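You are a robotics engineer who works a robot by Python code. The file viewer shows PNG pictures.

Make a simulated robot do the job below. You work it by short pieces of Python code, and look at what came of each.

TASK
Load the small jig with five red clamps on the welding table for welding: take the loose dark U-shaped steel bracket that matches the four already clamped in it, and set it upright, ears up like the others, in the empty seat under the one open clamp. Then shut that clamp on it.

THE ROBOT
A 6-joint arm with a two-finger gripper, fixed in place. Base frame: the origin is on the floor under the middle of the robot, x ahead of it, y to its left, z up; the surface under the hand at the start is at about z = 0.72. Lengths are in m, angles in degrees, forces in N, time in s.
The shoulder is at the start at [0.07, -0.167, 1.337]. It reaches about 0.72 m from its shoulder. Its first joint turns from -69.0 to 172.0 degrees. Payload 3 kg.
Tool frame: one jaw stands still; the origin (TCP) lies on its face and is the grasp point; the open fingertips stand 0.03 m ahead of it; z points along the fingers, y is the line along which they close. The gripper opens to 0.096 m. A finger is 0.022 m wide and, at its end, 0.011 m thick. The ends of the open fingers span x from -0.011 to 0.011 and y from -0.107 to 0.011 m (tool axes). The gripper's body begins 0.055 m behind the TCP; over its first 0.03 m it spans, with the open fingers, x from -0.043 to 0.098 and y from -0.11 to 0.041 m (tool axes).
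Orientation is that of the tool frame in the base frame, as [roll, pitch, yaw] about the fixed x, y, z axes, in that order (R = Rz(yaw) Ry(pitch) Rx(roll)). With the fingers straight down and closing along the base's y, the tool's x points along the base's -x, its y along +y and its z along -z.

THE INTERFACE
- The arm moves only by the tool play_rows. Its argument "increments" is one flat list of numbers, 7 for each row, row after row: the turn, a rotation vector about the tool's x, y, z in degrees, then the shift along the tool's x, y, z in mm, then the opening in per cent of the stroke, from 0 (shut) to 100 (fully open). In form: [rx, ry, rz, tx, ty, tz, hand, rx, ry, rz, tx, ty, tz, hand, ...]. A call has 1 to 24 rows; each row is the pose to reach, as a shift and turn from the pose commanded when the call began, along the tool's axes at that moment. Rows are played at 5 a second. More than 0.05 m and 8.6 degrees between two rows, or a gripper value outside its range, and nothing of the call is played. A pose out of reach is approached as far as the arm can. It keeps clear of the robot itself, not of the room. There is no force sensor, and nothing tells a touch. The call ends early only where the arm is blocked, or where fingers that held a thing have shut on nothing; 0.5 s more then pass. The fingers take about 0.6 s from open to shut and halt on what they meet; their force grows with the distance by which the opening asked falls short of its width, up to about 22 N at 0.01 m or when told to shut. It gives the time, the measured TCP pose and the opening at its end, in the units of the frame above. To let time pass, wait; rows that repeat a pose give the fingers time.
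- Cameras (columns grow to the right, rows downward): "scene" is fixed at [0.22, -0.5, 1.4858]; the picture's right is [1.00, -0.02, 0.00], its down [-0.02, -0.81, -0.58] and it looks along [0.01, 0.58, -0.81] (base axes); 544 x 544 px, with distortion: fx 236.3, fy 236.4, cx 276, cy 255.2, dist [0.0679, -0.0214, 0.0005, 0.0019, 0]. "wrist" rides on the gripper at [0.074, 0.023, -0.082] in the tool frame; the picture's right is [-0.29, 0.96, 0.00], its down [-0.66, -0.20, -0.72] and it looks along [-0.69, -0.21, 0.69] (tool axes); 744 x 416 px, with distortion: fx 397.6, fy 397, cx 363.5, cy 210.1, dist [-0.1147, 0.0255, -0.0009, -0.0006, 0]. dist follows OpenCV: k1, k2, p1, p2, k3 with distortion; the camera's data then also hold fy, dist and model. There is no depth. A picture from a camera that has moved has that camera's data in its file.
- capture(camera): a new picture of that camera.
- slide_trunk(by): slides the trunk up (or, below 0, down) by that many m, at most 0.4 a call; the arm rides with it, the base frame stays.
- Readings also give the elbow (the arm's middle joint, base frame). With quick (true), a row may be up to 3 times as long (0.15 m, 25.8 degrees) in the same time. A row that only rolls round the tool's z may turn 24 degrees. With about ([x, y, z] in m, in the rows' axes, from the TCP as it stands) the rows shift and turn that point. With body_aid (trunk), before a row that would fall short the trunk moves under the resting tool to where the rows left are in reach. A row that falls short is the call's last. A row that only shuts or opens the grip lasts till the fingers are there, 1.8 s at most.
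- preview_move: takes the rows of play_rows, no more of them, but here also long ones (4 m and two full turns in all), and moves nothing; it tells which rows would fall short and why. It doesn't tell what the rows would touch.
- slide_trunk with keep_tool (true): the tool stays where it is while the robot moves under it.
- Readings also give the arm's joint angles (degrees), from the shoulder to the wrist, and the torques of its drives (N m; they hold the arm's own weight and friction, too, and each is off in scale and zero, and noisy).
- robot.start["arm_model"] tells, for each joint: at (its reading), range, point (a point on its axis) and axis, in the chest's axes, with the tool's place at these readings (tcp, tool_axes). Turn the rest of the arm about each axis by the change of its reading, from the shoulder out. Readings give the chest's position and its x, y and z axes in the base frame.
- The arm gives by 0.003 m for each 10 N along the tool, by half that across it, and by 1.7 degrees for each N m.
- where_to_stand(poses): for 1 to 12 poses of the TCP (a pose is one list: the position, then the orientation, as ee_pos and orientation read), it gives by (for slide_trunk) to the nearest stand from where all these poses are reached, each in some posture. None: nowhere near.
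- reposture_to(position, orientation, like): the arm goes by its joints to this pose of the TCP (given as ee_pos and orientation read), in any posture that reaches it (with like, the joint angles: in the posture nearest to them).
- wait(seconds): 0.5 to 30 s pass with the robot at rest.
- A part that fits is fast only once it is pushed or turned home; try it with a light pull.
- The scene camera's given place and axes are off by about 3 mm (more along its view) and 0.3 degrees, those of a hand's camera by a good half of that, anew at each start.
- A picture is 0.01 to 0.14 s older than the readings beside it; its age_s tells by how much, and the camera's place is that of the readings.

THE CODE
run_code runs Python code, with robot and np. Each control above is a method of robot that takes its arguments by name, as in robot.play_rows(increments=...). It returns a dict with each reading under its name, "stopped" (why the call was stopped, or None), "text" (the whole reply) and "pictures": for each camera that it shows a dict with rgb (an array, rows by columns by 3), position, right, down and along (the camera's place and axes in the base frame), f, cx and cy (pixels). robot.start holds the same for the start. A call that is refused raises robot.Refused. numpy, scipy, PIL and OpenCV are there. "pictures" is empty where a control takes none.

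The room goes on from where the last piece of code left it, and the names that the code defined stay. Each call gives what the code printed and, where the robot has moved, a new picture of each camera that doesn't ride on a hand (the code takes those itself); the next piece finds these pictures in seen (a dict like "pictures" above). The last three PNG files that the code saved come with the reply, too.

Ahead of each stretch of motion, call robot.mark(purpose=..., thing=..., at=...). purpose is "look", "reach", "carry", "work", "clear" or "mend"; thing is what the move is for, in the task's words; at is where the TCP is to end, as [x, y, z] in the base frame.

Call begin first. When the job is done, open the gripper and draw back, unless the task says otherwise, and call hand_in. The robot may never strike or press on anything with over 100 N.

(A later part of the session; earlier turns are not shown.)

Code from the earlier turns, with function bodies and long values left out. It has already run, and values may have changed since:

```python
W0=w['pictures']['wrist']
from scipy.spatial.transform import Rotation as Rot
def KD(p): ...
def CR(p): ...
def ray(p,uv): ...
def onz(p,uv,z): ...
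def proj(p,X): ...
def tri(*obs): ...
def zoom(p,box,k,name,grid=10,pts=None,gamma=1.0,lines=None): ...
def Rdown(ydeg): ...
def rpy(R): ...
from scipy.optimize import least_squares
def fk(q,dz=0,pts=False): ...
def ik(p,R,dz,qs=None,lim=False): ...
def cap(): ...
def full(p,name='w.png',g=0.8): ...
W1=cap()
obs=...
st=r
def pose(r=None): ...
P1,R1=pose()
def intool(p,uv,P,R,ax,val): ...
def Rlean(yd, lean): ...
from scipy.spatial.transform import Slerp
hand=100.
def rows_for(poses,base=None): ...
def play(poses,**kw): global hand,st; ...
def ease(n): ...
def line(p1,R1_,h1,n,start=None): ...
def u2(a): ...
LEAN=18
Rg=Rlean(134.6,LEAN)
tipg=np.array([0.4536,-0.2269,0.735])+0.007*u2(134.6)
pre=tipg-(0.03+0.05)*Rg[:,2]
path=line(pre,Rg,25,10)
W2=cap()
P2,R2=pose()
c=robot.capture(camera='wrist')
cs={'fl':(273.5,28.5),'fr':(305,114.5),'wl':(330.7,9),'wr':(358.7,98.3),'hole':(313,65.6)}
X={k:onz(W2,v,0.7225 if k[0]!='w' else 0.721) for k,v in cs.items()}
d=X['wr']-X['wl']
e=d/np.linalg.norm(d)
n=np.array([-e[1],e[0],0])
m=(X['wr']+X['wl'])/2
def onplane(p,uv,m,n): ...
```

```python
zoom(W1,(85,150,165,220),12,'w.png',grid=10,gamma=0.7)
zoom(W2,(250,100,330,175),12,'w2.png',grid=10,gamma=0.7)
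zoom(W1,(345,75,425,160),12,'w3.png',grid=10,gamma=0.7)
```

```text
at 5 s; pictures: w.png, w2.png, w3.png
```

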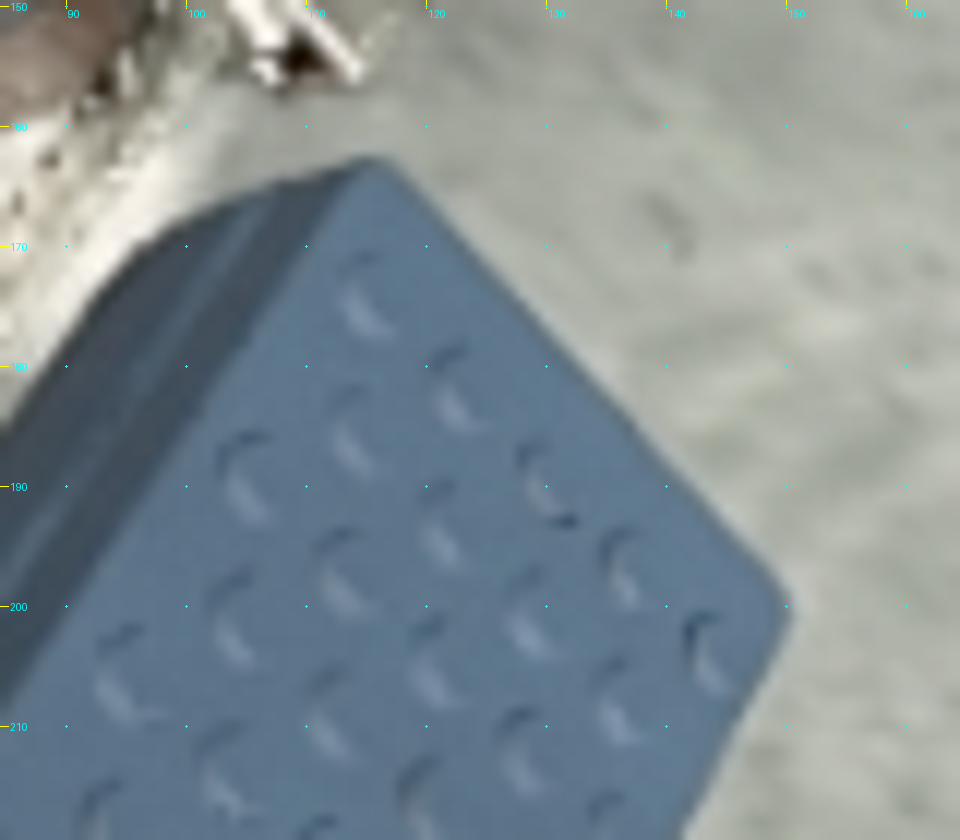

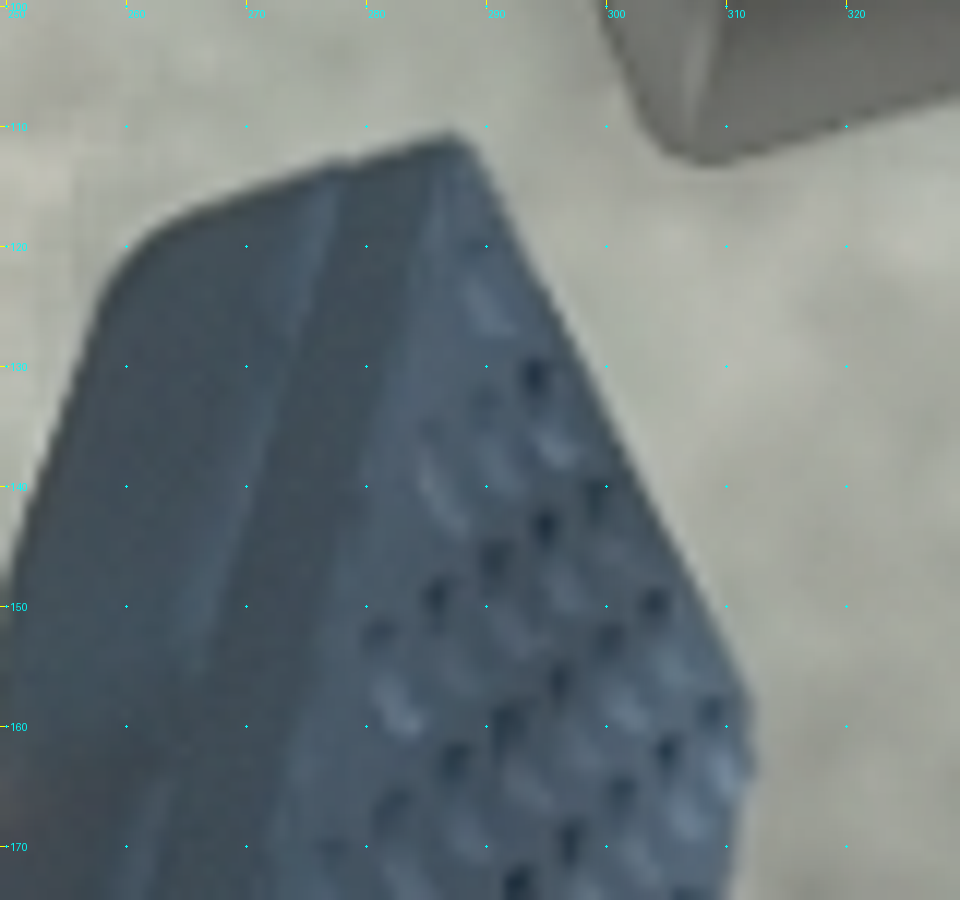

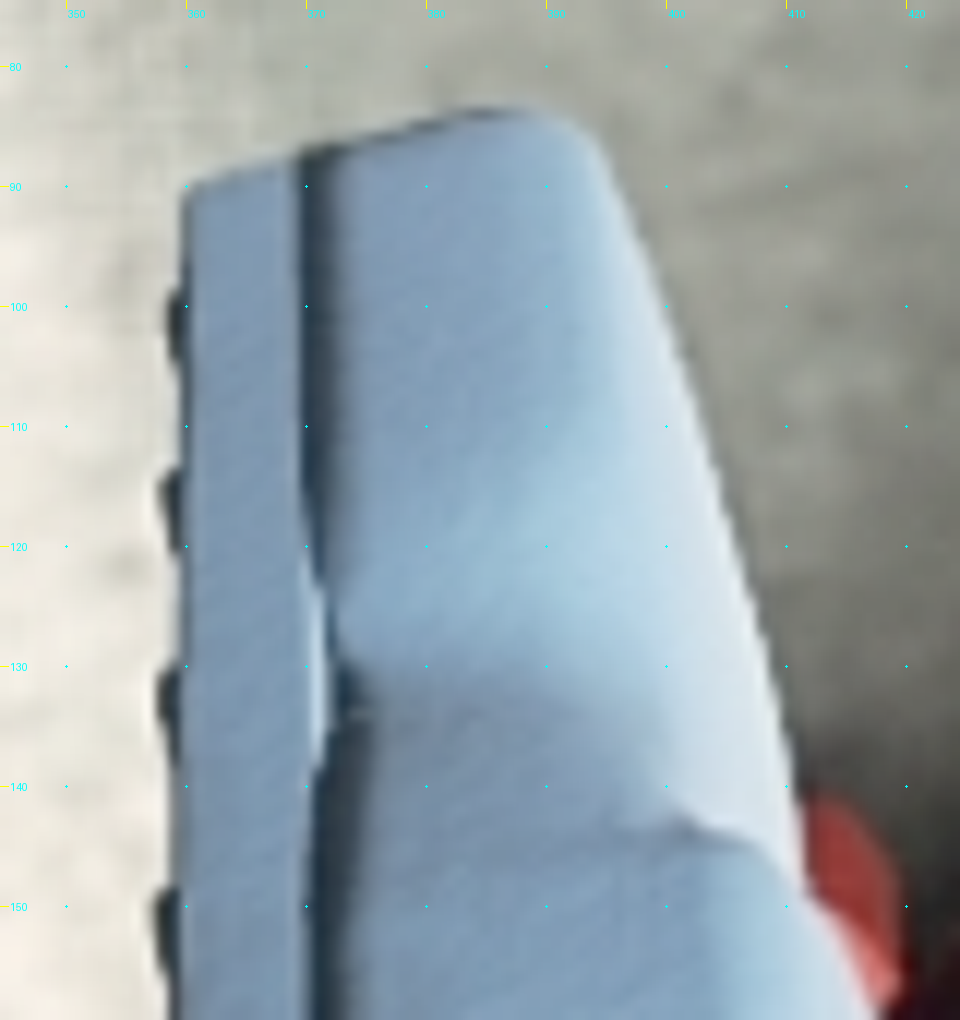

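```python
P0=np.array(robot.start['ee_pos']);R0=Rot.from_euler('xyz',robot.start['orientation'],degrees=True).as_matrix()
Rc=Rot.from_matrix([R0.T@CR(W0),R1.T@CR(W1),R2.T@CR(W2)]).mean().as_matrix(); Pc=np.array([0.074,0.023,-0.082])
def mkcam(p,pos,M):
    q=dict(p); q['position']=np.array(pos); q['right'],q['down'],q['along']=M.T; return q
for a,b in [((115.5,161.8),(287.8,110.2)),((151,200),(312.5,158))]:
    print(tri((mkcam(W1,Pc+[0,0.096,0],Rc),a),(mkcam(W1,Pc+[0,0.0237,0],Rc),b)))
T=mkcam(W1,Pc,Rc)
for x in [0.010,0.011,0.012,0.013,0.014]:
    print(onplane(T,(360,89.8),np.array([x,0,0]),np.array([1.,0,0])),onplane(T,(287.8,110.2),np.array([x,0,0]),np.array([1.,0,0])),onplane(T,(115.5,161.8),np.array([x,0,0]),np.array([1.,0,0])))
```

```text
(array([0.0141, 0.0024, 0.0306]), [array([0.2, 0.4]), array([-0.1, -0.4])])
(array([-0.0072,  0.0025,  0.0306]), [array([-0., -0.]), array([0., 0.])])
[0.01   0.0022 0.038 ] [ 0.01   -0.0242  0.038 ] [ 0.01   -0.1018  0.0386]
[0.011  0.0025 0.0361] [ 0.011  -0.0235  0.0361] [ 0.011  -0.0998  0.0367]
[0.012  0.0028 0.0342] [ 0.012  -0.0227  0.0342] [ 0.012  -0.0979  0.0349]
[0.013  0.0032 0.0323] [ 0.013  -0.022   0.0323] [ 0.013  -0.0959  0.033 ]
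[0.014  0.0035 0.0305] [ 0.014  -0.0213  0.0305] [ 0.014  -0.094   0.0311]
at 5 s; pictures: none, as the robot has not moved
```

```python
views={}
def addview(name,pic,P,R,extra=None):
    # tool pose: mean of the reading and the one implied by the picture's camera place
    Rb=CR(pic)@Rc.T; Rm=Rot.from_matrix([R,Rb]).mean().as_matrix()
    Ps=[P,np.array(pic['position'])-Rm@Pc]+(extra or [])
    views[name]=(pic,np.mean(Ps,0),Rm)
addview('0',W0,P0,R0);addview('1',W1,P1,R1);addview('2',W2,P2,R2)
feat={k:{'0':a,'1':b} for k,(a,b) in obs.items() if k not in('piv2',)}
feat['plate']['2']=(84,43);feat['B3']['2']=(31.5,16)
feat['sp1']={'0':(318,50.7),'1':(302.4,123.8),'2':(146.2,117.3)}
feat['sp2']={'0':(315,63.5),'1':(299,137.6),'2':(130,128.2)}
feat['hole']={'1':(367.3,4.5),'2':(313,65.6)}
feat['ear']={'1':(403.3,10),'2':(343,97)}
feat['fl']={'1':(327.5,7),'2':(273.5,28.5)};feat['fr']={'1':(387.5,39),'2':(305,114.5)}
fing=[((0.0107,-0.0966,0.03),(115.5,161.8)),((0.0107,-0.0242,0.03),(287.8,110.2)),((-0.0107,-0.0966,0.03),(151,200)),((-0.0107,-0.0242,0.03),(312.5,158)),((0.0107,0.0005,0.03),(360,89.8))]
def bundle(zprior={}):
    global Pc2,Rc2,C,XF,TP
    vn=list(views); fn=list(feat)
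    X0=[tri(*[(views[v][0],uv) for v,uv in feat[k].items()])[0] for k in fn]
    def un(x):
        pc=Pc+x[:3]/1000; rc=Rot.from_rotvec(x[3:6],degrees=True).as_matrix()@Rc
        C={};TP={}
        for i,v in enumerate(vn):
            pic,P,R=views[v]; d=x[6+6*i:12+6*i]; P=P+d[:3]/1000; R=Rot.from_rotvec(d[3:],degrees=True).as_matrix()@R
            C[v]=mkcam(pic,P+R@pc,R@rc);TP[v]=(P,R)
        return pc,rc,C,TP,x[6+6*len(vn):].reshape(-1,3)/1000
    def f(x):
        pc,rc,C,TP,X=un(x)
        r=[x[:3]/2.,x[3:6]/0.2]
        d=x[6:6+6*len(vn)].reshape(-1,6); r+=[d[:,:3].ravel()/0.5,d[:,3:].ravel()/0.06]
        for v in vn:
            ii=[i for i,k in enumerate(fn) if v in feat[k]]
            if ii: r.append(((proj(C[v],X[ii])-[feat[fn[i]][v] for i in ii])/0.5).ravel())
        r.append(((proj(mkcam(W1,pc,rc),[a for a,b in fing])-[b for a,b in fing])/0.8).ravel())
        r.append(np.array([(X[fn.index(k)][2]-z)/s_ for k,(z,s_) in zprior.items()]))
        return np.concatenate(r)
    res=least_squares(f,np.r_[np.zeros(6+6*len(vn)),np.ravel(X0)*1000],loss='soft_l1',f_scale=2)
    Pc2,Rc2,C,TP,X=un(res.x); XF=dict(zip(fn,X))
    print('cost',res.cost,'mount',res.x[:6]); print(res.x[6:6+6*len(vn)].reshape(-1,6))
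bundle()
for k,v in XF.items(): print(k,v)
X={k:onz(C['2'],v,0.7225 if k[0]!='w' else 0.721) for k,v in cs.items()}
print(X,(X['wl']+X['wr'])/2,TP['2'][0])
```

```text
cost 13.415972682911772 mount [-3.0612 -2.7867 -0.8303  0.0678 -0.0076 -0.0904]
[[ 0.0278 -0.2342 -0.013  -0.017   0.0027 -0.0181]
 [-0.2352  0.7439 -0.0659  0.0201  0.0094  0.0277]
 [ 0.2054 -0.3968  0.0791 -0.0041 -0.0092 -0.0068]]
A1 [ 0.4606 -0.3821  0.7455]
A2 [ 0.4617 -0.3602  0.7427]
A3 [ 0.4658 -0.3595  0.7444]
A4 [ 0.4651 -0.3821  0.7458]
B1 [ 0.4958 -0.3833  0.7444]
B2 [ 0.4959 -0.3592  0.7448]
B3 [ 0.4996 -0.3589  0.7459]
E1 [ 0.4734 -0.3489  0.744 ]
E3 [ 0.4836 -0.3476  0.7432]
plate [ 0.5032 -0.3377  0.7388]
br2 c+x [ 0.4929 -0.4015  0.742 ]
br2 c-x [ 0.4669 -0.4012  0.7418]
ear+y hl [ 0.4682 -0.4079  0.768 ]
ear-y hl [ 0.4671 -0.4319  0.77  ]
sp2top [ 0.4836 -0.4243  0.7968]
foot [ 0.4407 -0.3712  0.823 ]
ball [ 0.503  -0.3931  0.7401]
screw3 [ 0.4397 -0.4735  0.744 ]
sp1 [ 0.5335 -0.3088  0.7213]
sp2 [ 0.5455 -0.3169  0.7195]
hole [ 0.468  -0.2402  0.7171]
ear [ 0.4647 -0.2201  0.7528]
fl [ 0.4594 -0.2617  0.7273]
fr [ 0.4913 -0.2336  0.7189]
{'fl': array([ 0.4604, -0.2628,  0.7225]), 'fr': array([ 0.4899, -0.2331,  0.7225]), 'wl': array([ 0.4409, -0.2433,  0.721 ]), 'wr': array([ 0.4702, -0.2137,  0.721 ]), 'hole': array([ 0.4667, -0.2396,  0.7225])} [ 0.4556 -0.2285  0.721 ] [ 0.4652 -0.2027  0.8109]
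at 5 s; pictures: none, as the robot has not moved
```

```python
def play(poses,base=None,**kw):
    global st,hand,cmd
    base=base or cmd
    st=robot.play_rows(increments=rows_for(poses,base),**kw); hand=poses[-1][2]; cmd=(np.array(poses[-1][0]),poses[-1][1])
    P,R=pose()
    print('stopped',st['stopped'],'pos',P,'tip',P+0.03*R[:,2],'w',st['gripper_width'],'err mm',np.round((P-poses[-1][0])*1000,1),'deg',np.round(Rot.from_matrix(R@poses[-1][1].T).as_rotvec(degrees=True),2))
    print(st['joint angles'],st['joint torques'],st['clock'])
    return st
def look(name):
    pic=cap(); P,R=pose(); addview(name,pic,P,R); _,P,R=views[name]
    C[name]=mkcam(pic,P+R@Pc2,R@Rc2); TP[name]=(P,R); return C[name]
cmd=TP['2']
wall=np.array([0.4556,-0.2285,0.72]); e=u2(45.1); n=u2(135.1)
Rg=Rlean(135.1,LEAN)
tipg=wall+[0,0,0.013]-0.0035*e+0.0012*n
Pg=tipg-0.03*Rg[:,2]
path=line(Pg,Rg,20,7,start=(cmd[0],cmd[1],hand))
print([round((p+0.03*R[:,2]-wall)@n,4) for p,R,h in path],[round((p+0.03*R[:,2])[2],4) for p,R,h in path])
pv=robot.preview_move(increments=rows_for(path,cmd))['text']; print(pv)
if 'every row' in pv:
    robot.mark(purpose='reach',thing='loose dark U-shaped steel bracket',at=[float(x) for x in Pg])
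    play(path)
    c3=look('3')
    def brk(wall,e,n,up=np.array([0,0,1.])):
        f=lambda s,d,z: wall+s*e-d*n+z*up
        return [[f(-.021,0,0),f(.021,0,0),f(.021,0,.002),f(.021,.0275,.002),f(-.021,.0275,.002),f(-.021,0,.002),f(-.021,0,0)],
                [f(-.021,0,.002),f(-.017,0,.03),f(-.008,0,.03),f(-.0077,0,.01),f(.0077,0,.01),f(.008,0,.03),f(.017,0,.03),f(.021,0,.002)]]
    zoom(c3,(240,10,440,200),6,'w.png',grid=20,gamma=0.7,lines=[proj(c3,L) for L in brk(wall,e,n)])
```

```text
[np.float64(0.011), np.float64(0.0095), np.float64(0.0075), np.float64(0.0052), np.float64(0.0031), np.float64(0.0017), np.float64(0.0012)] [np.float64(0.7799), np.float64(0.7731), np.float64(0.7632), np.float64(0.7522), np.float64(0.7423), np.float64(0.7354), np.float64(0.733)]
every row is in reach
stopped None pos [ 0.4578 -0.2242  0.76  ] tip [ 0.4511 -0.2308  0.7315] w 0.0201 err mm [-1.  -0.6 -1.5] deg [-0.07  0.21 -0.03]
[35.8, -5.0, 0.0, 41.1, -16.0, -90.9, -39.9] [14.75, 1.0, 1.7, 5.37, -0.9, -0.08, 0.3] 7.3
at 7 s; pictures: scene, w.png
```

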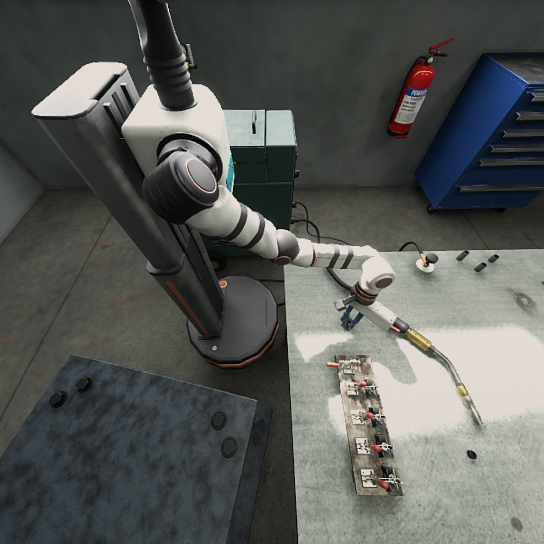

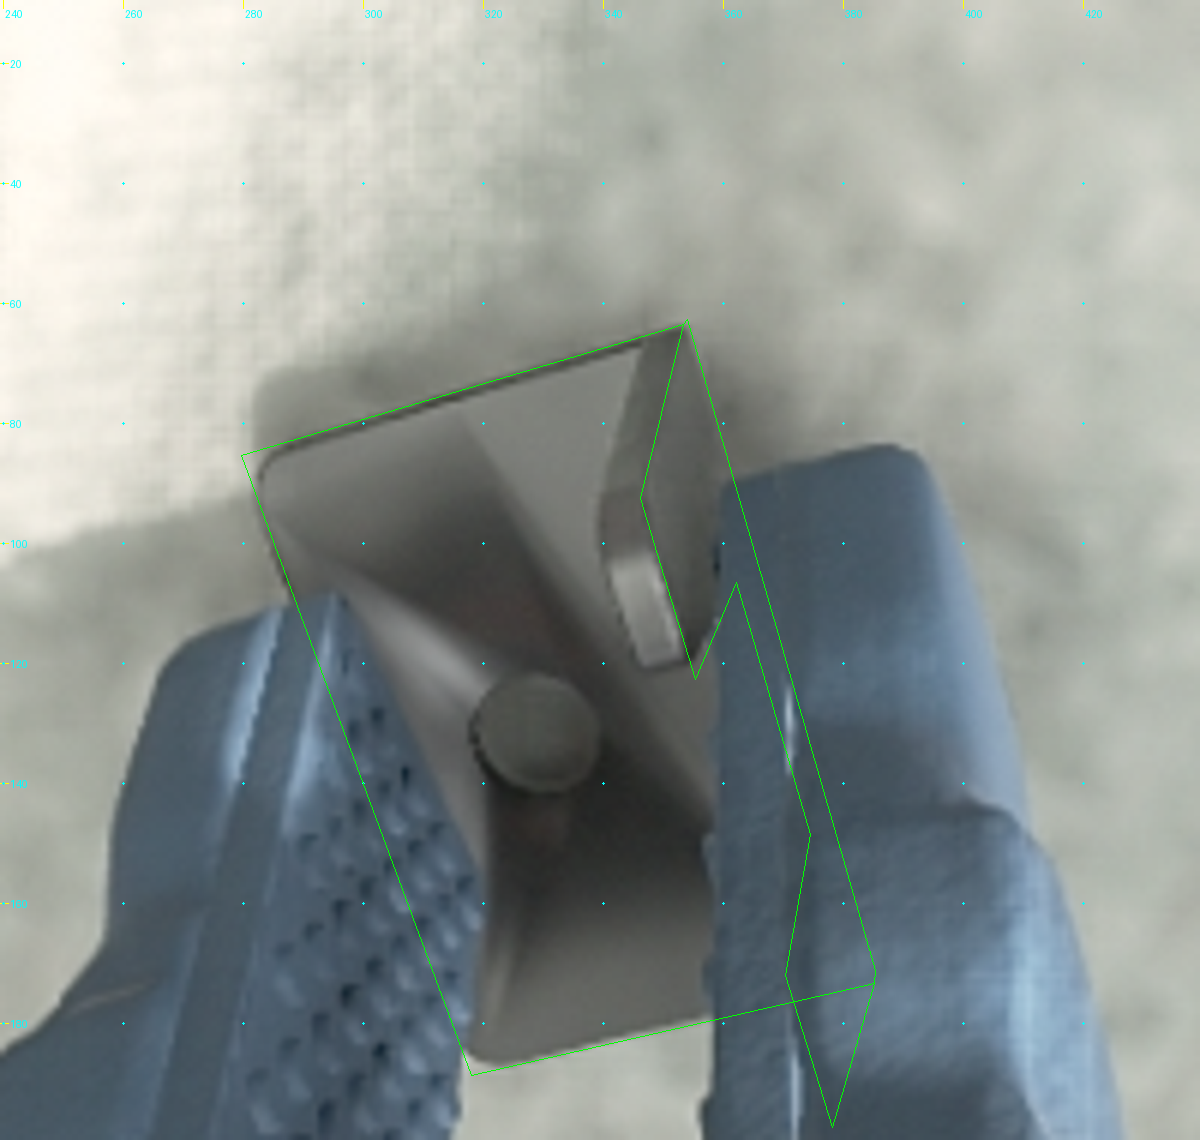

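```python
print(TP['3'][0]+0.03*TP['3'][1][:,2], tipg)
play([(Pg,Rg,0)])
c4=look('4')
zoom(c4,(240,10,440,200),6,'w.png',grid=20,gamma=0.7,lines=[proj(c4,L) for L in brk(wall,e,n)])
print(TP['4'][0]+0.03*TP['4'][1][:,2])
# seat overlay
for k in ['A1','A2','A3','A4','B1','B2','B3','E1','E3']:
    print(k,onz(C['1'],feat[k]['1'],0.7445),onz(C['0'],feat[k]['0'],0.7445))
print('edge',onz(C['0'],(273.5,37.5),0.7395),onz(C['0'],(42,117.5),0.7395))
```

```text
[ 0.4519 -0.2306  0.7324] [ 0.4523 -0.2301  0.733 ]
stopped None pos [ 0.4577 -0.2233  0.7621] tip [ 0.451  -0.2299  0.7336] w 0.0025 err mm [-1.1  0.3  0.6] deg [-0.07  0.21 -0.03]
[35.8, -4.9, 0.0, 41.1, -15.9, -90.9, -39.9] [13.78, -0.26, 1.99, 5.47, -0.79, -0.13, 0.3] 8.0
[ 0.4514 -0.2312  0.7337]
A1 [ 0.4608 -0.3829  0.7445] [ 0.4609 -0.3825  0.7445]
A2 [ 0.4611 -0.359   0.7445] [ 0.4613 -0.3595  0.7445]
A3 [ 0.4658 -0.3594  0.7445] [ 0.4656 -0.3596  0.7445]
A4 [ 0.4655 -0.3831  0.7445] [ 0.4654 -0.3827  0.7445]
B1 [ 0.4958 -0.3831  0.7445] [ 0.4955 -0.3834  0.7445]
B2 [ 0.4959 -0.3595  0.7445] [ 0.4962 -0.3592  0.7445]
B3 [ 0.4999 -0.3598  0.7445] [ 0.5    -0.3594  0.7445]
E1 [ 0.4731 -0.3486  0.7445] [ 0.4734 -0.3486  0.7445]
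E3 [ 0.4831 -0.3468  0.7445] [ 0.4832 -0.3472  0.7445]
edge [ 0.5028 -0.3377  0.7395] [ 0.4984 -0.6192  0.7395]
at 8 s; pictures: scene, w.png
```

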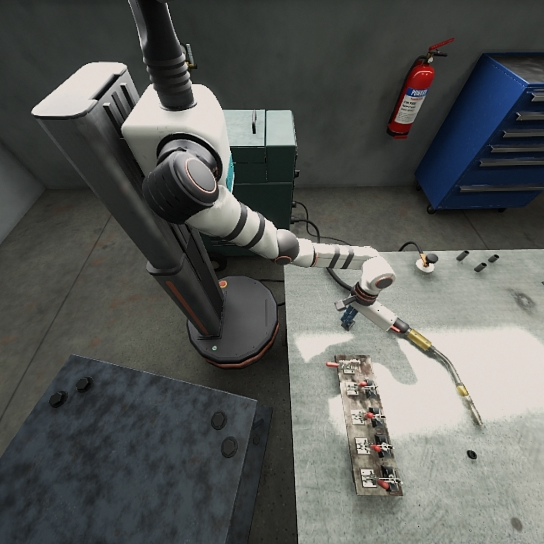

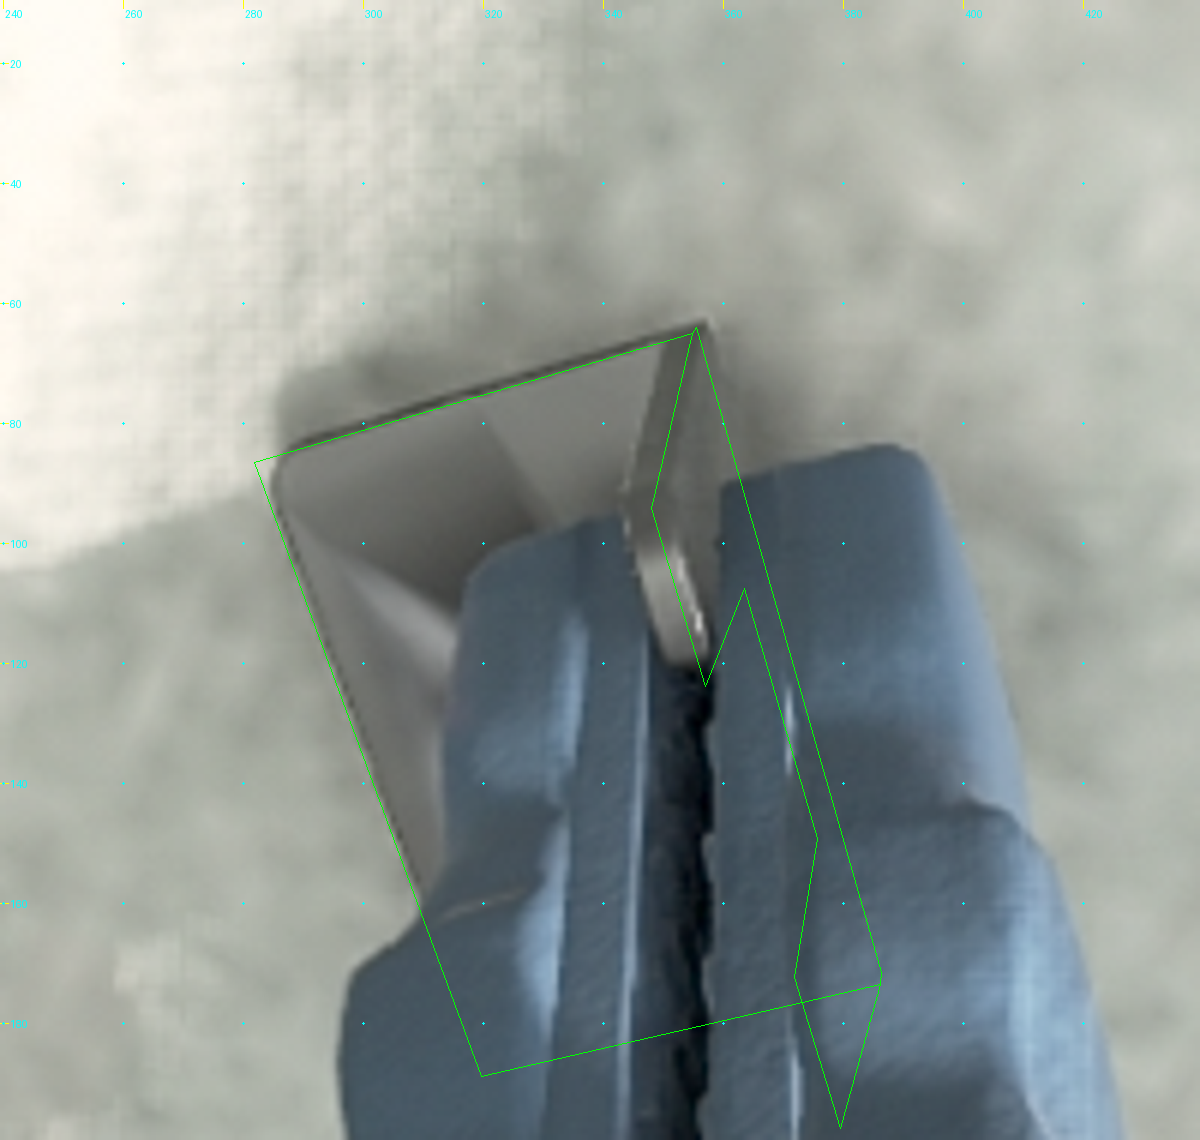

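```python
P3,R3=TP['3']
wall_t=R3.T@(wall+0.0011*n-P3); B_t=R3.T@np.array([e,n,[0,0,1]]).T
print(wall_t,B_t)
def tool_for(w,ang):
    B=np.array([u2(ang),u2(ang+90),[0,0,1]]).T; R=B@B_t.T; return np.array(w)-R@wall_t,R
seat=np.array([0.4672,-0.3710,0.7395]); SA=89.2
def bez(pts,s):
    pts=[np.array(p,float) for p in pts]
    while len(pts)>1: pts=[a+(b-a)*s for a,b in zip(pts,pts[1:])]
    return pts[0]
Ph,Rs=tool_for(seat+[0,0,0.017],SA)
sl=Slerp([0,1],Rot.from_matrix([Rg,Rs]))
path=[]
for s_ in ease(14):
    p=bez([Pg,Pg+[0,0,0.06],Ph+[0.004,0.012,0.035],Ph],s_); k=min(1,3*s_**2-2*s_**3)
    path.append((p,sl(k).as_matrix(),0))
for p,R,h in path: print(p+R@wall_t,np.round(ik(p,R,-0.125,st['joint angles'])[0]))
pv=robot.preview_move(increments=rows_for(path,cmd))['text']; print(pv)
if 'every row' in pv:
    robot.mark(purpose='carry',thing='bracket to the empty seat under the open clamp',at=[float(x) for x in tool_for(seat,SA)[0]])
    play(path)
    c5=look('5'); full(c5,'f.png')
    P,R=TP['5']; B=R@B_t
    zoom(c5,(220,0,460,200),6,'w.png',grid=20,gamma=0.7,lines=[proj(c5,L) for L in brk(P+R@wall_t,*B.T)+brk(seat,u2(SA),u2(SA+90))[:1]],pts=proj(c5,[XF[k] for k in ['A1','A2','A3','A4','B1','B2','B3','E1','E3','br2 c+x','br2 c-x','plate']]))
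```

```text
[-0.0078 -0.0001  0.0405] [[-0.9501  0.0002  0.312 ]
 [ 0.0008  1.      0.0017]
 [-0.312   0.0018 -0.9501]]
[ 0.4553 -0.2273  0.7229] [ 36.  -5.   0.  42. -16. -91. -40.]
[ 0.4554 -0.2282  0.7292] [ 35.  -5.   0.  44. -16. -93. -41.]
[ 0.4558 -0.2317  0.7385] [ 34.  -5.   0.  48. -16. -95. -43.]
[ 0.4567 -0.2397  0.7493] [ 33.  -4.   0.  52. -16. -97. -47.]
[ 0.4582 -0.2534  0.7598] [ 32.  -3.   0.  55. -17. -99. -53.]
[ 0.4602 -0.2725  0.7685] [ 31.  -1.   0.  59. -16. -99. -61.]
[ 0.4626 -0.295   0.7742] [ 30.   2.   0.  61. -15. -98. -70.]
[ 0.4648 -0.3178  0.7763] [ 30.   5.   0.  63. -13. -96. -78.]
[ 0.4665 -0.338   0.7751] [ 29.   8.   0.  63. -11. -94. -85.]
[ 0.4675 -0.3533  0.7714] [ 28.  10.   0.  63. -10. -91. -90.]
[ 0.4678 -0.3632  0.7663] [ 28.  11.   0.  62.  -9. -89. -93.]
[ 0.4676 -0.3684  0.7614] [ 28.  12.   0.  60.  -8. -88. -94.]
[ 0.4673 -0.3705  0.7578] [ 28.  12.   0.  60.  -8. -87. -94.]
[ 0.4672 -0.371   0.7565] [ 28.  12.   0.  59.  -8. -86. -94.]
every row is in reach
stopped None pos [ 0.468  -0.3651  0.798 ] tip [ 0.4677 -0.3745  0.7695] w 0.0025 err mm [0.7 0.6 0.6] deg [-0.12  0.29 -0.08]
[27.9, 11.6, 0.0, 59.3, -8.1, -86.5, -94.1] [13.7, 3.69, 1.72, 6.91, -0.93, 0.16, 0.35] 11.2
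at 11 s; pictures: scene, f.png, w.png
```

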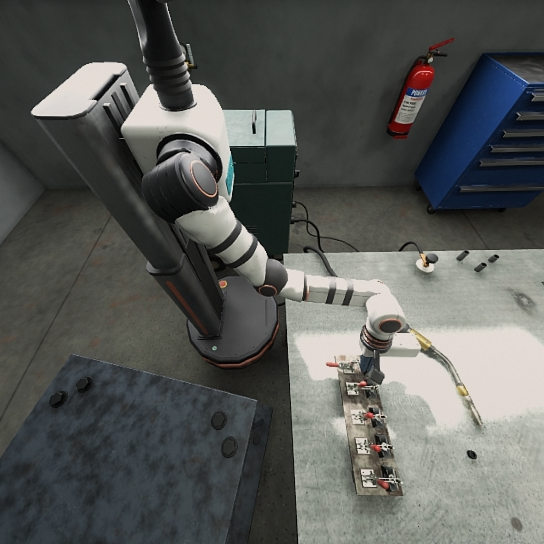

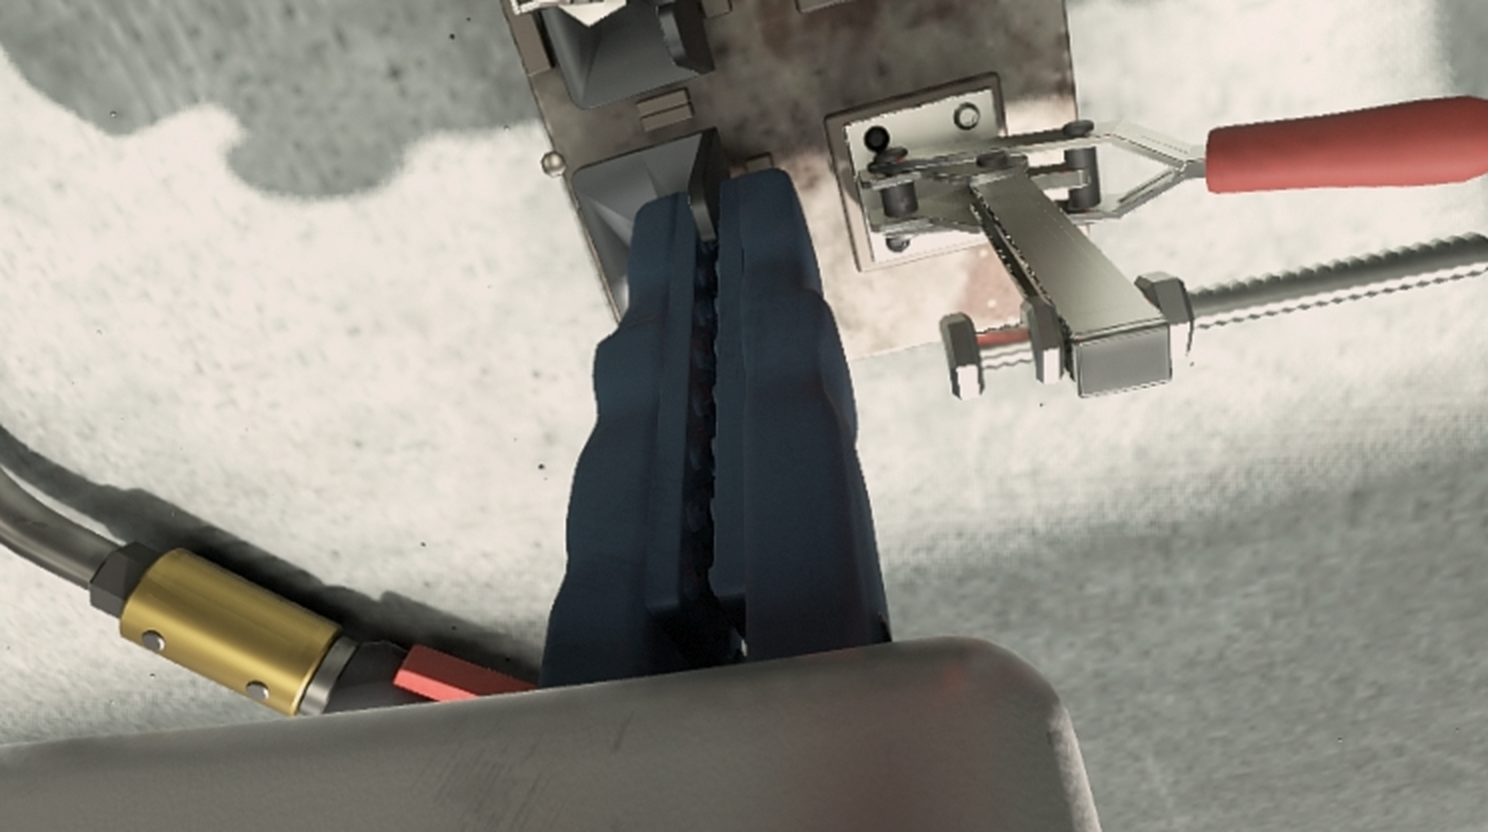

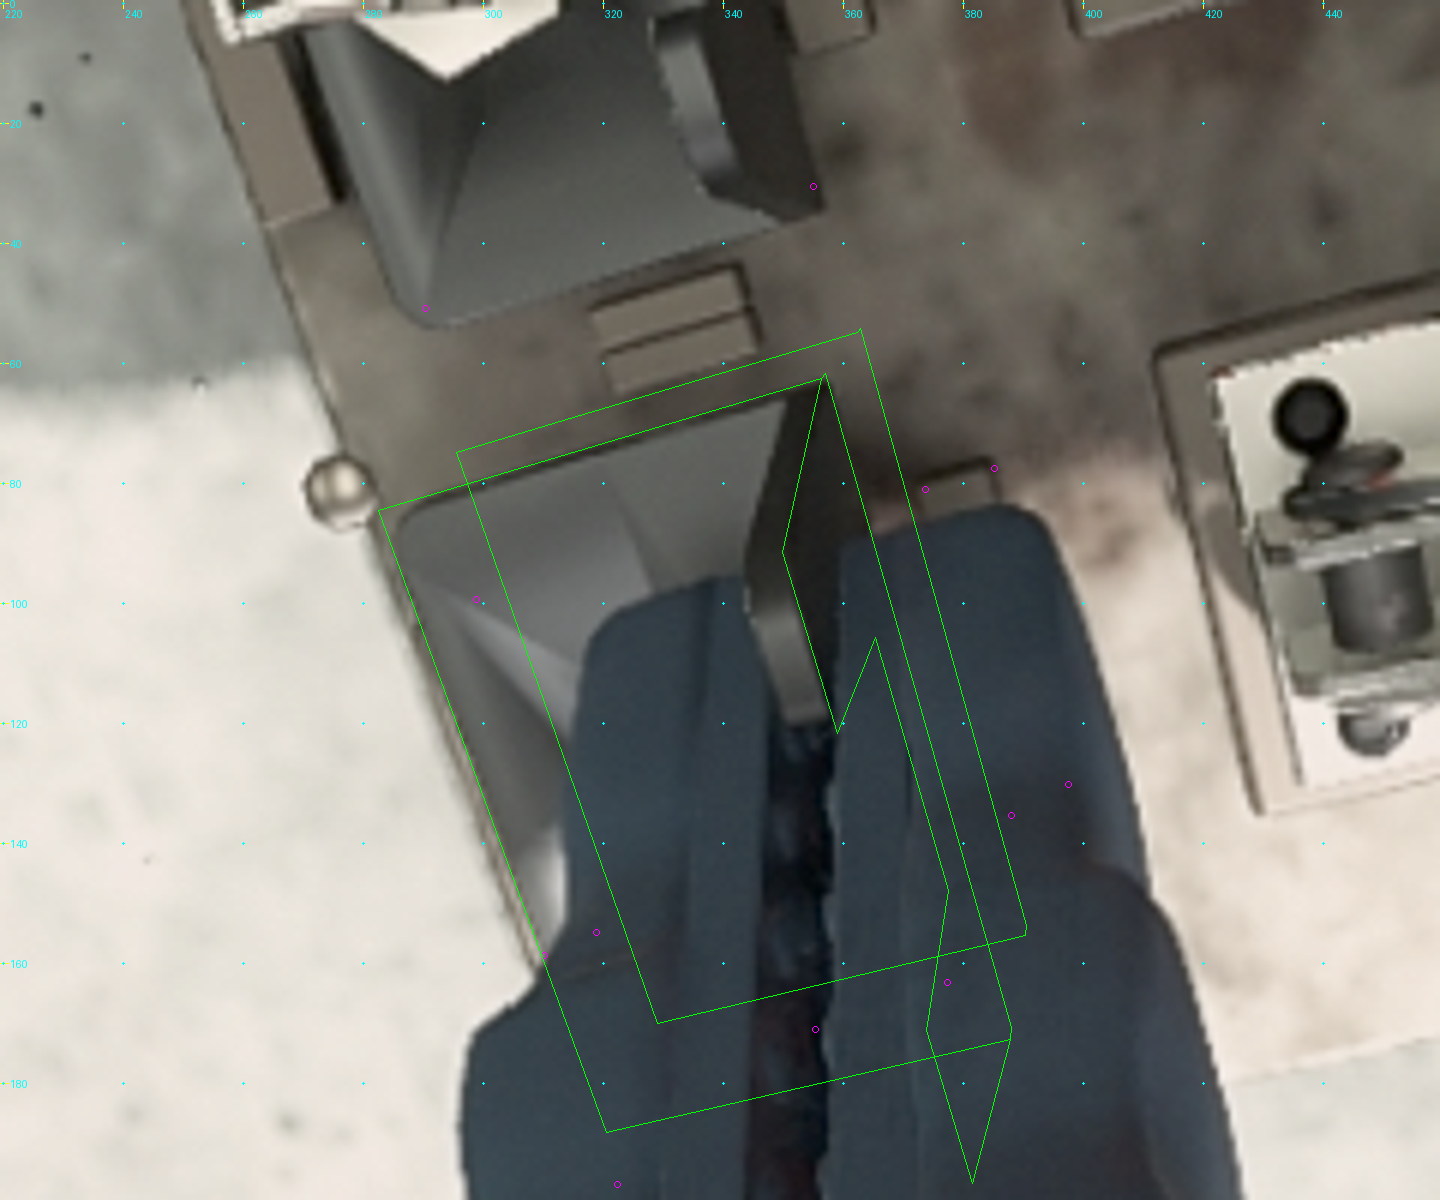

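```python
feat['A1']['5']=(385,76.2);feat['A4']['5']=(372.8,79.5);feat['ball']['5']=(276.2,81.3)
feat['st a']={'1':(135.8,105.4),'5':(342.5,43.8)};feat['st b']={'1':(143.3,102.6),'5':(346.2,58.2),'0':(200.6,27.8)};feat['st c']={'1':(151.6,114.8),'5':(321.8,65.5),'0':(205.8,37.5)}
feat['2Bo']={'1':(148.9,141.1),'5':(264.2,37.8)};feat['2Bi']={'1':(144.9,136.4),'5':(275.3,33.7)}
feat['2Ao']={'1':(111.8,93.9),'5':(365,4.8)};feat['2Ai']={'1':(116.4,100.1),'5':(352.8,8.7)}
feat['scrB']={'1':(152.8,43.5),'5':(437.8,68.7)};feat['scrW']={'1':(135.8,16.6),'5':(482.7,58.3)}
feat['sp1']['5']=(270.5,233.2);feat['hole']['3']=(328.7,131.5);feat['fl']['3']=(280.3,86);feat['fr']['3']=(318,188)
feat['wl']={'2':(330.7,9),'3':(353.7,63.5)}
for k in ['br2 c+x','br2 c-x']: feat.pop(k)
bundle()
for k,v in XF.items(): print(k,v)
P,R=TP['5']; print('wall now',P+R@wall_t, 'cmd',cmd[0],P)
zoom(C['5'],(400,20,744,210),4,'w.png',grid=20,gamma=0.8)
```

```text
cost 191.75731170422793 mount [-3.5788 -2.349  -0.2073  0.3161  0.0576  0.0341]
[[ 0.1835 -0.0553  0.0821  0.0005 -0.0248 -0.046 ]
 [-0.4567  0.9997  0.8162 -0.0041  0.0384  0.0508]
 [ 0.0451 -0.6591  0.0737 -0.0086 -0.0083 -0.0087]
 [ 0.063  -0.5944  0.1779 -0.0074 -0.0015 -0.0017]
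 [ 0.      0.      0.     -0.     -0.      0.    ]
 [ 0.1281  0.4488 -3.564   0.0026 -0.0044  0.0029]]
A1 [ 0.4605 -0.3828  0.7461]
A2 [ 0.4617 -0.3611  0.7429]
A3 [ 0.4658 -0.3604  0.7445]
A4 [ 0.4651 -0.3829  0.7462]
B1 [ 0.4956 -0.3841  0.7449]
B2 [ 0.4958 -0.3601  0.745 ]
B3 [ 0.5002 -0.3605  0.7448]
E1 [ 0.4735 -0.3499  0.7439]
E3 [ 0.4837 -0.3486  0.7432]
plate [ 0.5039 -0.3392  0.7374]
ear+y hl [ 0.4679 -0.4082  0.7691]
ear-y hl [ 0.4667 -0.432   0.7714]
sp2top [ 0.4832 -0.4243  0.7982]
foot [ 0.4406 -0.3713  0.8239]
ball [ 0.5016 -0.3923  0.7429]
screw3 [ 0.4391 -0.4732  0.7461]
sp1 [ 0.538  -0.3126  0.7144]
sp2 [ 0.5464 -0.3183  0.7183]
hole [ 0.4674 -0.2405  0.7199]
ear [ 0.4644 -0.2205  0.7536]
fl [ 0.4605 -0.2631  0.7225]
fr [ 0.4908 -0.234   0.7202]
st a [ 0.4716 -0.3981  0.7477]
st b [ 0.4721 -0.3929  0.7466]
st c [ 0.4813 -0.3931  0.7471]
2Bo [ 0.4982 -0.4084  0.7474]
2Bi [ 0.4938 -0.4085  0.7475]
2Ao [ 0.4601 -0.408   0.7474]
2Ai [ 0.4645 -0.408   0.7477]
scrB [ 0.4414 -0.3762  0.7228]
scrW [ 0.4239 -0.3769  0.7309]
wl [ 0.4412 -0.244   0.7202]
wall now [ 0.4678 -0.3704  0.7537] cmd [ 0.4673 -0.3657  0.7974] [ 0.4681 -0.365   0.7946]
at 11 s; pictures: w.png
```

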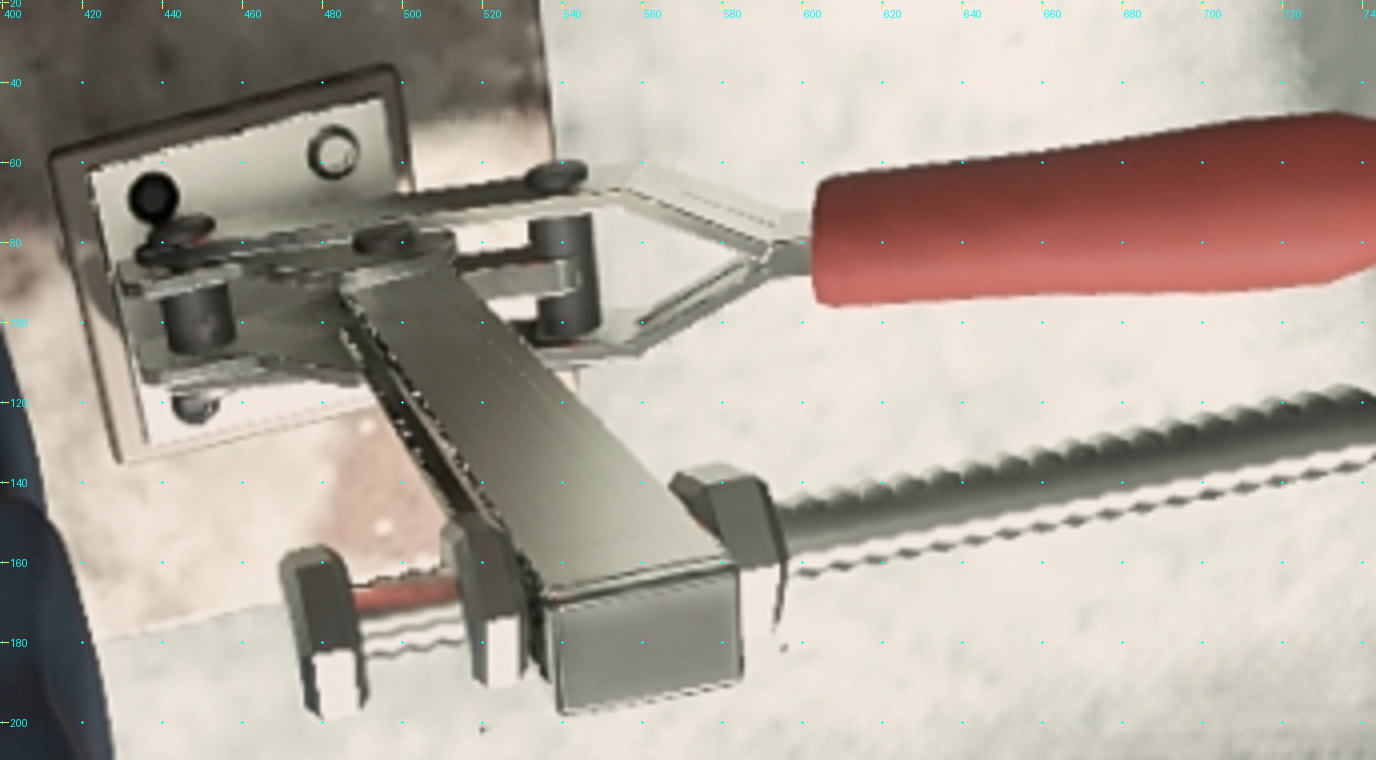

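```python
feat.pop('scrW'); feat['scrB']['5']=(448,119.5)
feat['pad']={'1':(170,50.5),'5':(429,135)}
feat['armtop1']={'1':(33,97.5),'5':(585,189.5)};feat['armtop2']={'1':(49,114),'5':(540,198)}
feat.pop('armtop1');feat.pop('armtop2')
bundle()
for k,v in XF.items(): print(k,v,[ (vv,np.round(proj(C[vv],v)[0]-uv,1).tolist()) for vv,uv in feat[k].items()])
P,R=TP['5']; print('wall now',P+R@wall_t, 'cmd',cmd[0],P)
print('arm top',tri((C['1'],(33,97.5)),(C['5'],(585,189.5))),tri((C['1'],(49,114)),(C['5'],(540,198))))
```

```text
cost 95.24200511295503 mount [-2.9573 -2.9068 -0.7708  0.0536 -0.0509 -0.141 ]
[[-0.066  -0.3302  0.0993 -0.0205 -0.0038 -0.0544]
 [-0.267   0.7638  0.0804  0.0216  0.0026  0.0028]
 [ 0.3715 -0.3315  0.0531 -0.0011 -0.0163  0.0011]
 [ 0.1926 -0.1147  0.1435 -0.0032 -0.0025  0.0006]
 [ 0.      0.      0.     -0.      0.     -0.    ]
 [-0.2186  0.1364 -0.4032 -0.0132  0.0295  0.0631]]
A1 [ 0.4605 -0.3824  0.7451] [('0', [-0.4, -0.5]), ('1', [-0.2, -0.3]), ('5', [-0.5, 0.3])]
A2 [ 0.4619 -0.3604  0.7425] [('0', [0.1, 0.0]), ('1', [-0.0, -0.0])]
A3 [ 0.466  -0.3597  0.7441] [('0', [0.2, 0.1]), ('1', [-0.1, -0.1])]
A4 [ 0.4652 -0.3826  0.7452] [('0', [-0.2, -0.2]), ('1', [-0.2, -0.3]), ('5', [-0.3, 0.2])]
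B1 [ 0.496  -0.3835  0.7442] [('0', [0.3, 0.2]), ('1', [-0.2, -0.1])]
B2 [ 0.4961 -0.3594  0.7446] [('0', [-0.3, -0.1]), ('1', [0.2, 0.1])]
B3 [ 0.5003 -0.3594  0.745 ] [('0', [-0.0, 0.3]), ('1', [0.4, 0.4]), ('2', [0.1, -0.5])]
E1 [ 0.4736 -0.3491  0.7437] [('0', [-0.2, -0.1]), ('1', [0.1, 0.1])]
E3 [ 0.4839 -0.3478  0.743 ] [('0', [0.1, 0.1]), ('1', [-0.1, -0.0])]
plate [ 0.5038 -0.3381  0.738 ] [('0', [0.4, 0.3]), ('1', [-0.2, -0.4]), ('2', [-0.1, 0.0])]
ear+y hl [ 0.4684 -0.4081  0.7679] [('0', [0.0, 0.0]), ('1', [-0.0, -0.0])]
ear-y hl [ 0.4673 -0.4321  0.7699] [('0', [-0.3, -0.3]), ('1', [0.2, 0.2])]
sp2top [ 0.4838 -0.4244  0.7968] [('0', [-0.6, -0.4]), ('1', [0.4, 0.3])]
foot [ 0.4408 -0.3714  0.8229] [('0', [0.4, 0.4]), ('1', [-0.3, -0.2])]
ball [ 0.5026 -0.3922  0.7414] [('0', [0.5, -0.0]), ('1', [-0.3, 0.0]), ('5', [-0.0, -0.0])]
screw3 [ 0.4399 -0.4738  0.7439] [('0', [-0.1, -0.1]), ('1', [0.1, 0.1])]
sp1 [ 0.5376 -0.3112  0.7154] [('0', [-0.6, 1.6]), ('1', [-0.0, 0.3]), ('2', [0.2, 0.7]), ('5', [17.3, -0.4])]
sp2 [ 0.5463 -0.3172  0.7187] [('0', [-0.3, -0.1]), ('1', [0.1, 0.1]), ('2', [0.0, 0.0])]
hole [ 0.4677 -0.2399  0.7194] [('1', [0.2, 0.5]), ('2', [-0.2, -0.1]), ('3', [0.3, -0.2])]
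ear [ 0.4652 -0.2201  0.7516] [('1', [0.0, -0.0]), ('2', [-0.0, -0.0])]
fl [ 0.4607 -0.2627  0.722 ] [('1', [-0.4, -0.6]), ('2', [0.2, 0.1]), ('3', [-0.2, 0.3])]
fr [ 0.491  -0.2333  0.72  ] [('1', [0.7, -0.4]), ('2', [-0.2, -0.1]), ('3', [-0.3, 0.0])]
st a [ 0.472  -0.3982  0.746 ] [('1', [-0.2, -0.3]), ('5', [-0.2, 0.1])]
st b [ 0.4725 -0.3928  0.7451] [('1', [-0.3, -0.0]), ('5', [-0.2, 0.1]), ('0', [0.2, -0.4])]
st c [ 0.482  -0.393   0.7456] [('1', [-0.1, 0.0]), ('5', [0.1, -0.0]), ('0', [0.3, 0.1])]
2Bo [ 0.4995 -0.4089  0.7453] [('1', [-0.0, -0.0]), ('5', [-0.0, 0.0])]
2Bi [ 0.495  -0.4089  0.7454] [('1', [-0.2, -0.3]), ('5', [-0.2, 0.1])]
2Ao [ 0.4603 -0.4085  0.7453] [('1', [0.1, 0.1]), ('5', [0.1, -0.0])]
2Ai [ 0.4648 -0.4085  0.7456] [('1', [-0.1, -0.1]), ('5', [-0.1, 0.0])]
scrB [ 0.4411 -0.3605  0.7469] [('1', [0.2, 0.3]), ('5', [0.2, -0.1])]
wl [ 0.4414 -0.2435  0.7196] [('2', [-0.2, 0.1]), ('3', [0.1, -0.1])]
pad [ 0.4494 -0.3553  0.7437] [('1', [0.7, 0.9]), ('5', [0.7, -0.3])]
wall now [ 0.4675 -0.3707  0.7569] cmd [ 0.4673 -0.3657  0.7974] [ 0.4677 -0.3654  0.7978]
arm top (array([ 0.4226, -0.3672,  0.8319]), [array([0.9, 0.5]), array([ 1.8, -0.8])]) (array([ 0.4309, -0.3673,  0.8317]), [array([0.5, 0.3]), array([ 1.1, -0.5])])
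at 11 s; pictures: none, as the robot has not moved
```

```python
feat['sp2']['5']=feat['sp1'].pop('5')
bundle()
cx=(np.mean([XF[k][0] for k in('A3','A4')])+np.mean([XF[k][0] for k in('B1','B2')]))/2
cy=np.mean([XF[k][1] for k in('A1','A2','A3','A4','B1','B2')])
print(cx,cy,XF['st b'],XF['st c'],XF['E1'],onz(C['1'],feat['E1']['1'],0.7452))
P,R=TP['5']; wn=P+R@wall_t; print(wn, R@B_t)
b2=onz(C['5'],(357,34.3),0.7405); print('br2 corner',b2,'ear top',onplane(C['5'],(339,18),b2,u2(179.2)))
print('rail foot',onplane(C['2'],(39,17.5),XF['B3'],u2(89.2)),onplane(C['2'],(31.5,16),XF['B3'],u2(89.2)))
seat=np.array([cx-0.0137,cy,0.7397]); d=seat-wn; print('delta',d)
assert np.all(np.abs(d[:2])<0.0015)
cmd5=cmd
Pd=cmd[0]+d
path=[(cmd[0]+np.r_[d[:2]*min(1,s_*2.5),d[2]*s_],cmd[1],0) for s_ in ease(6)]
robot.mark(purpose='carry',thing='bracket into the empty seat under the open clamp',at=[float(x) for x in Pd])
play(path)
c6=look('6'); full(c6,'f.png')
P,R=TP['6']; B=R@B_t; print(P+R@wall_t)
zoom(c6,(220,0,460,200),6,'w.png',grid=20,gamma=0.6,lines=[proj(c6,L) for L in brk(P+R@wall_t,*B.T)],pts=proj(c6,[XF[k] for k in ['A1','A4','B1','st a','st b','st c','2Bo','2Bi','ball','pad']]))
```

```text
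cost 22.328101736635173 mount [-3.0212 -2.8422 -0.9476  0.0452  0.0116 -0.1314]
[[ 0.0179 -0.199   0.0209 -0.0176  0.0088 -0.0152]
 [-0.1815  0.7393 -0.1286  0.0264  0.0022  0.0168]
 [ 0.2321 -0.3409  0.0277 -0.0043 -0.0116 -0.0088]
 [ 0.1437 -0.0176  0.1518 -0.0023 -0.002   0.0003]
 [ 0.     -0.      0.     -0.      0.      0.    ]
 [-0.2122 -0.0592 -0.0713 -0.0033  0.0059  0.0168]]
0.48058699215698786 -0.371053592770116 [ 0.4725 -0.393   0.7446] [ 0.4821 -0.3932  0.745 ] [ 0.4733 -0.3486  0.7443] [ 0.4729 -0.3481  0.7452]
[ 0.4675 -0.3709  0.7572] [[ 0.0144 -0.9999  0.0037]
 [ 0.9999  0.0144  0.0015]
 [-0.0016  0.0037  1.    ]]
br2 corner [ 0.4665 -0.3998  0.7405] ear top [ 0.4664 -0.4071  0.7725]
rail foot [ 0.5008 -0.3587  0.7418] [ 0.4997 -0.3586  0.7462]
delta [-0.0006 -0.0002 -0.0175]
stopped None pos [ 0.4666 -0.3671  0.7828] tip [ 0.4664 -0.3764  0.7543] w 0.0025 err mm [-0.  -1.2  2.9] deg [ 0.08 -0.    0.01]
[28.6, 11.2, 0.0, 54.7, -8.5, -82.6, -93.4] [11.89, 2.35, 2.13, 4.93, -0.25, 0.49, 0.25] 12.6
[ 0.4667 -0.372   0.742 ]
at 13 s; pictures: scene, f.png, w.png
```

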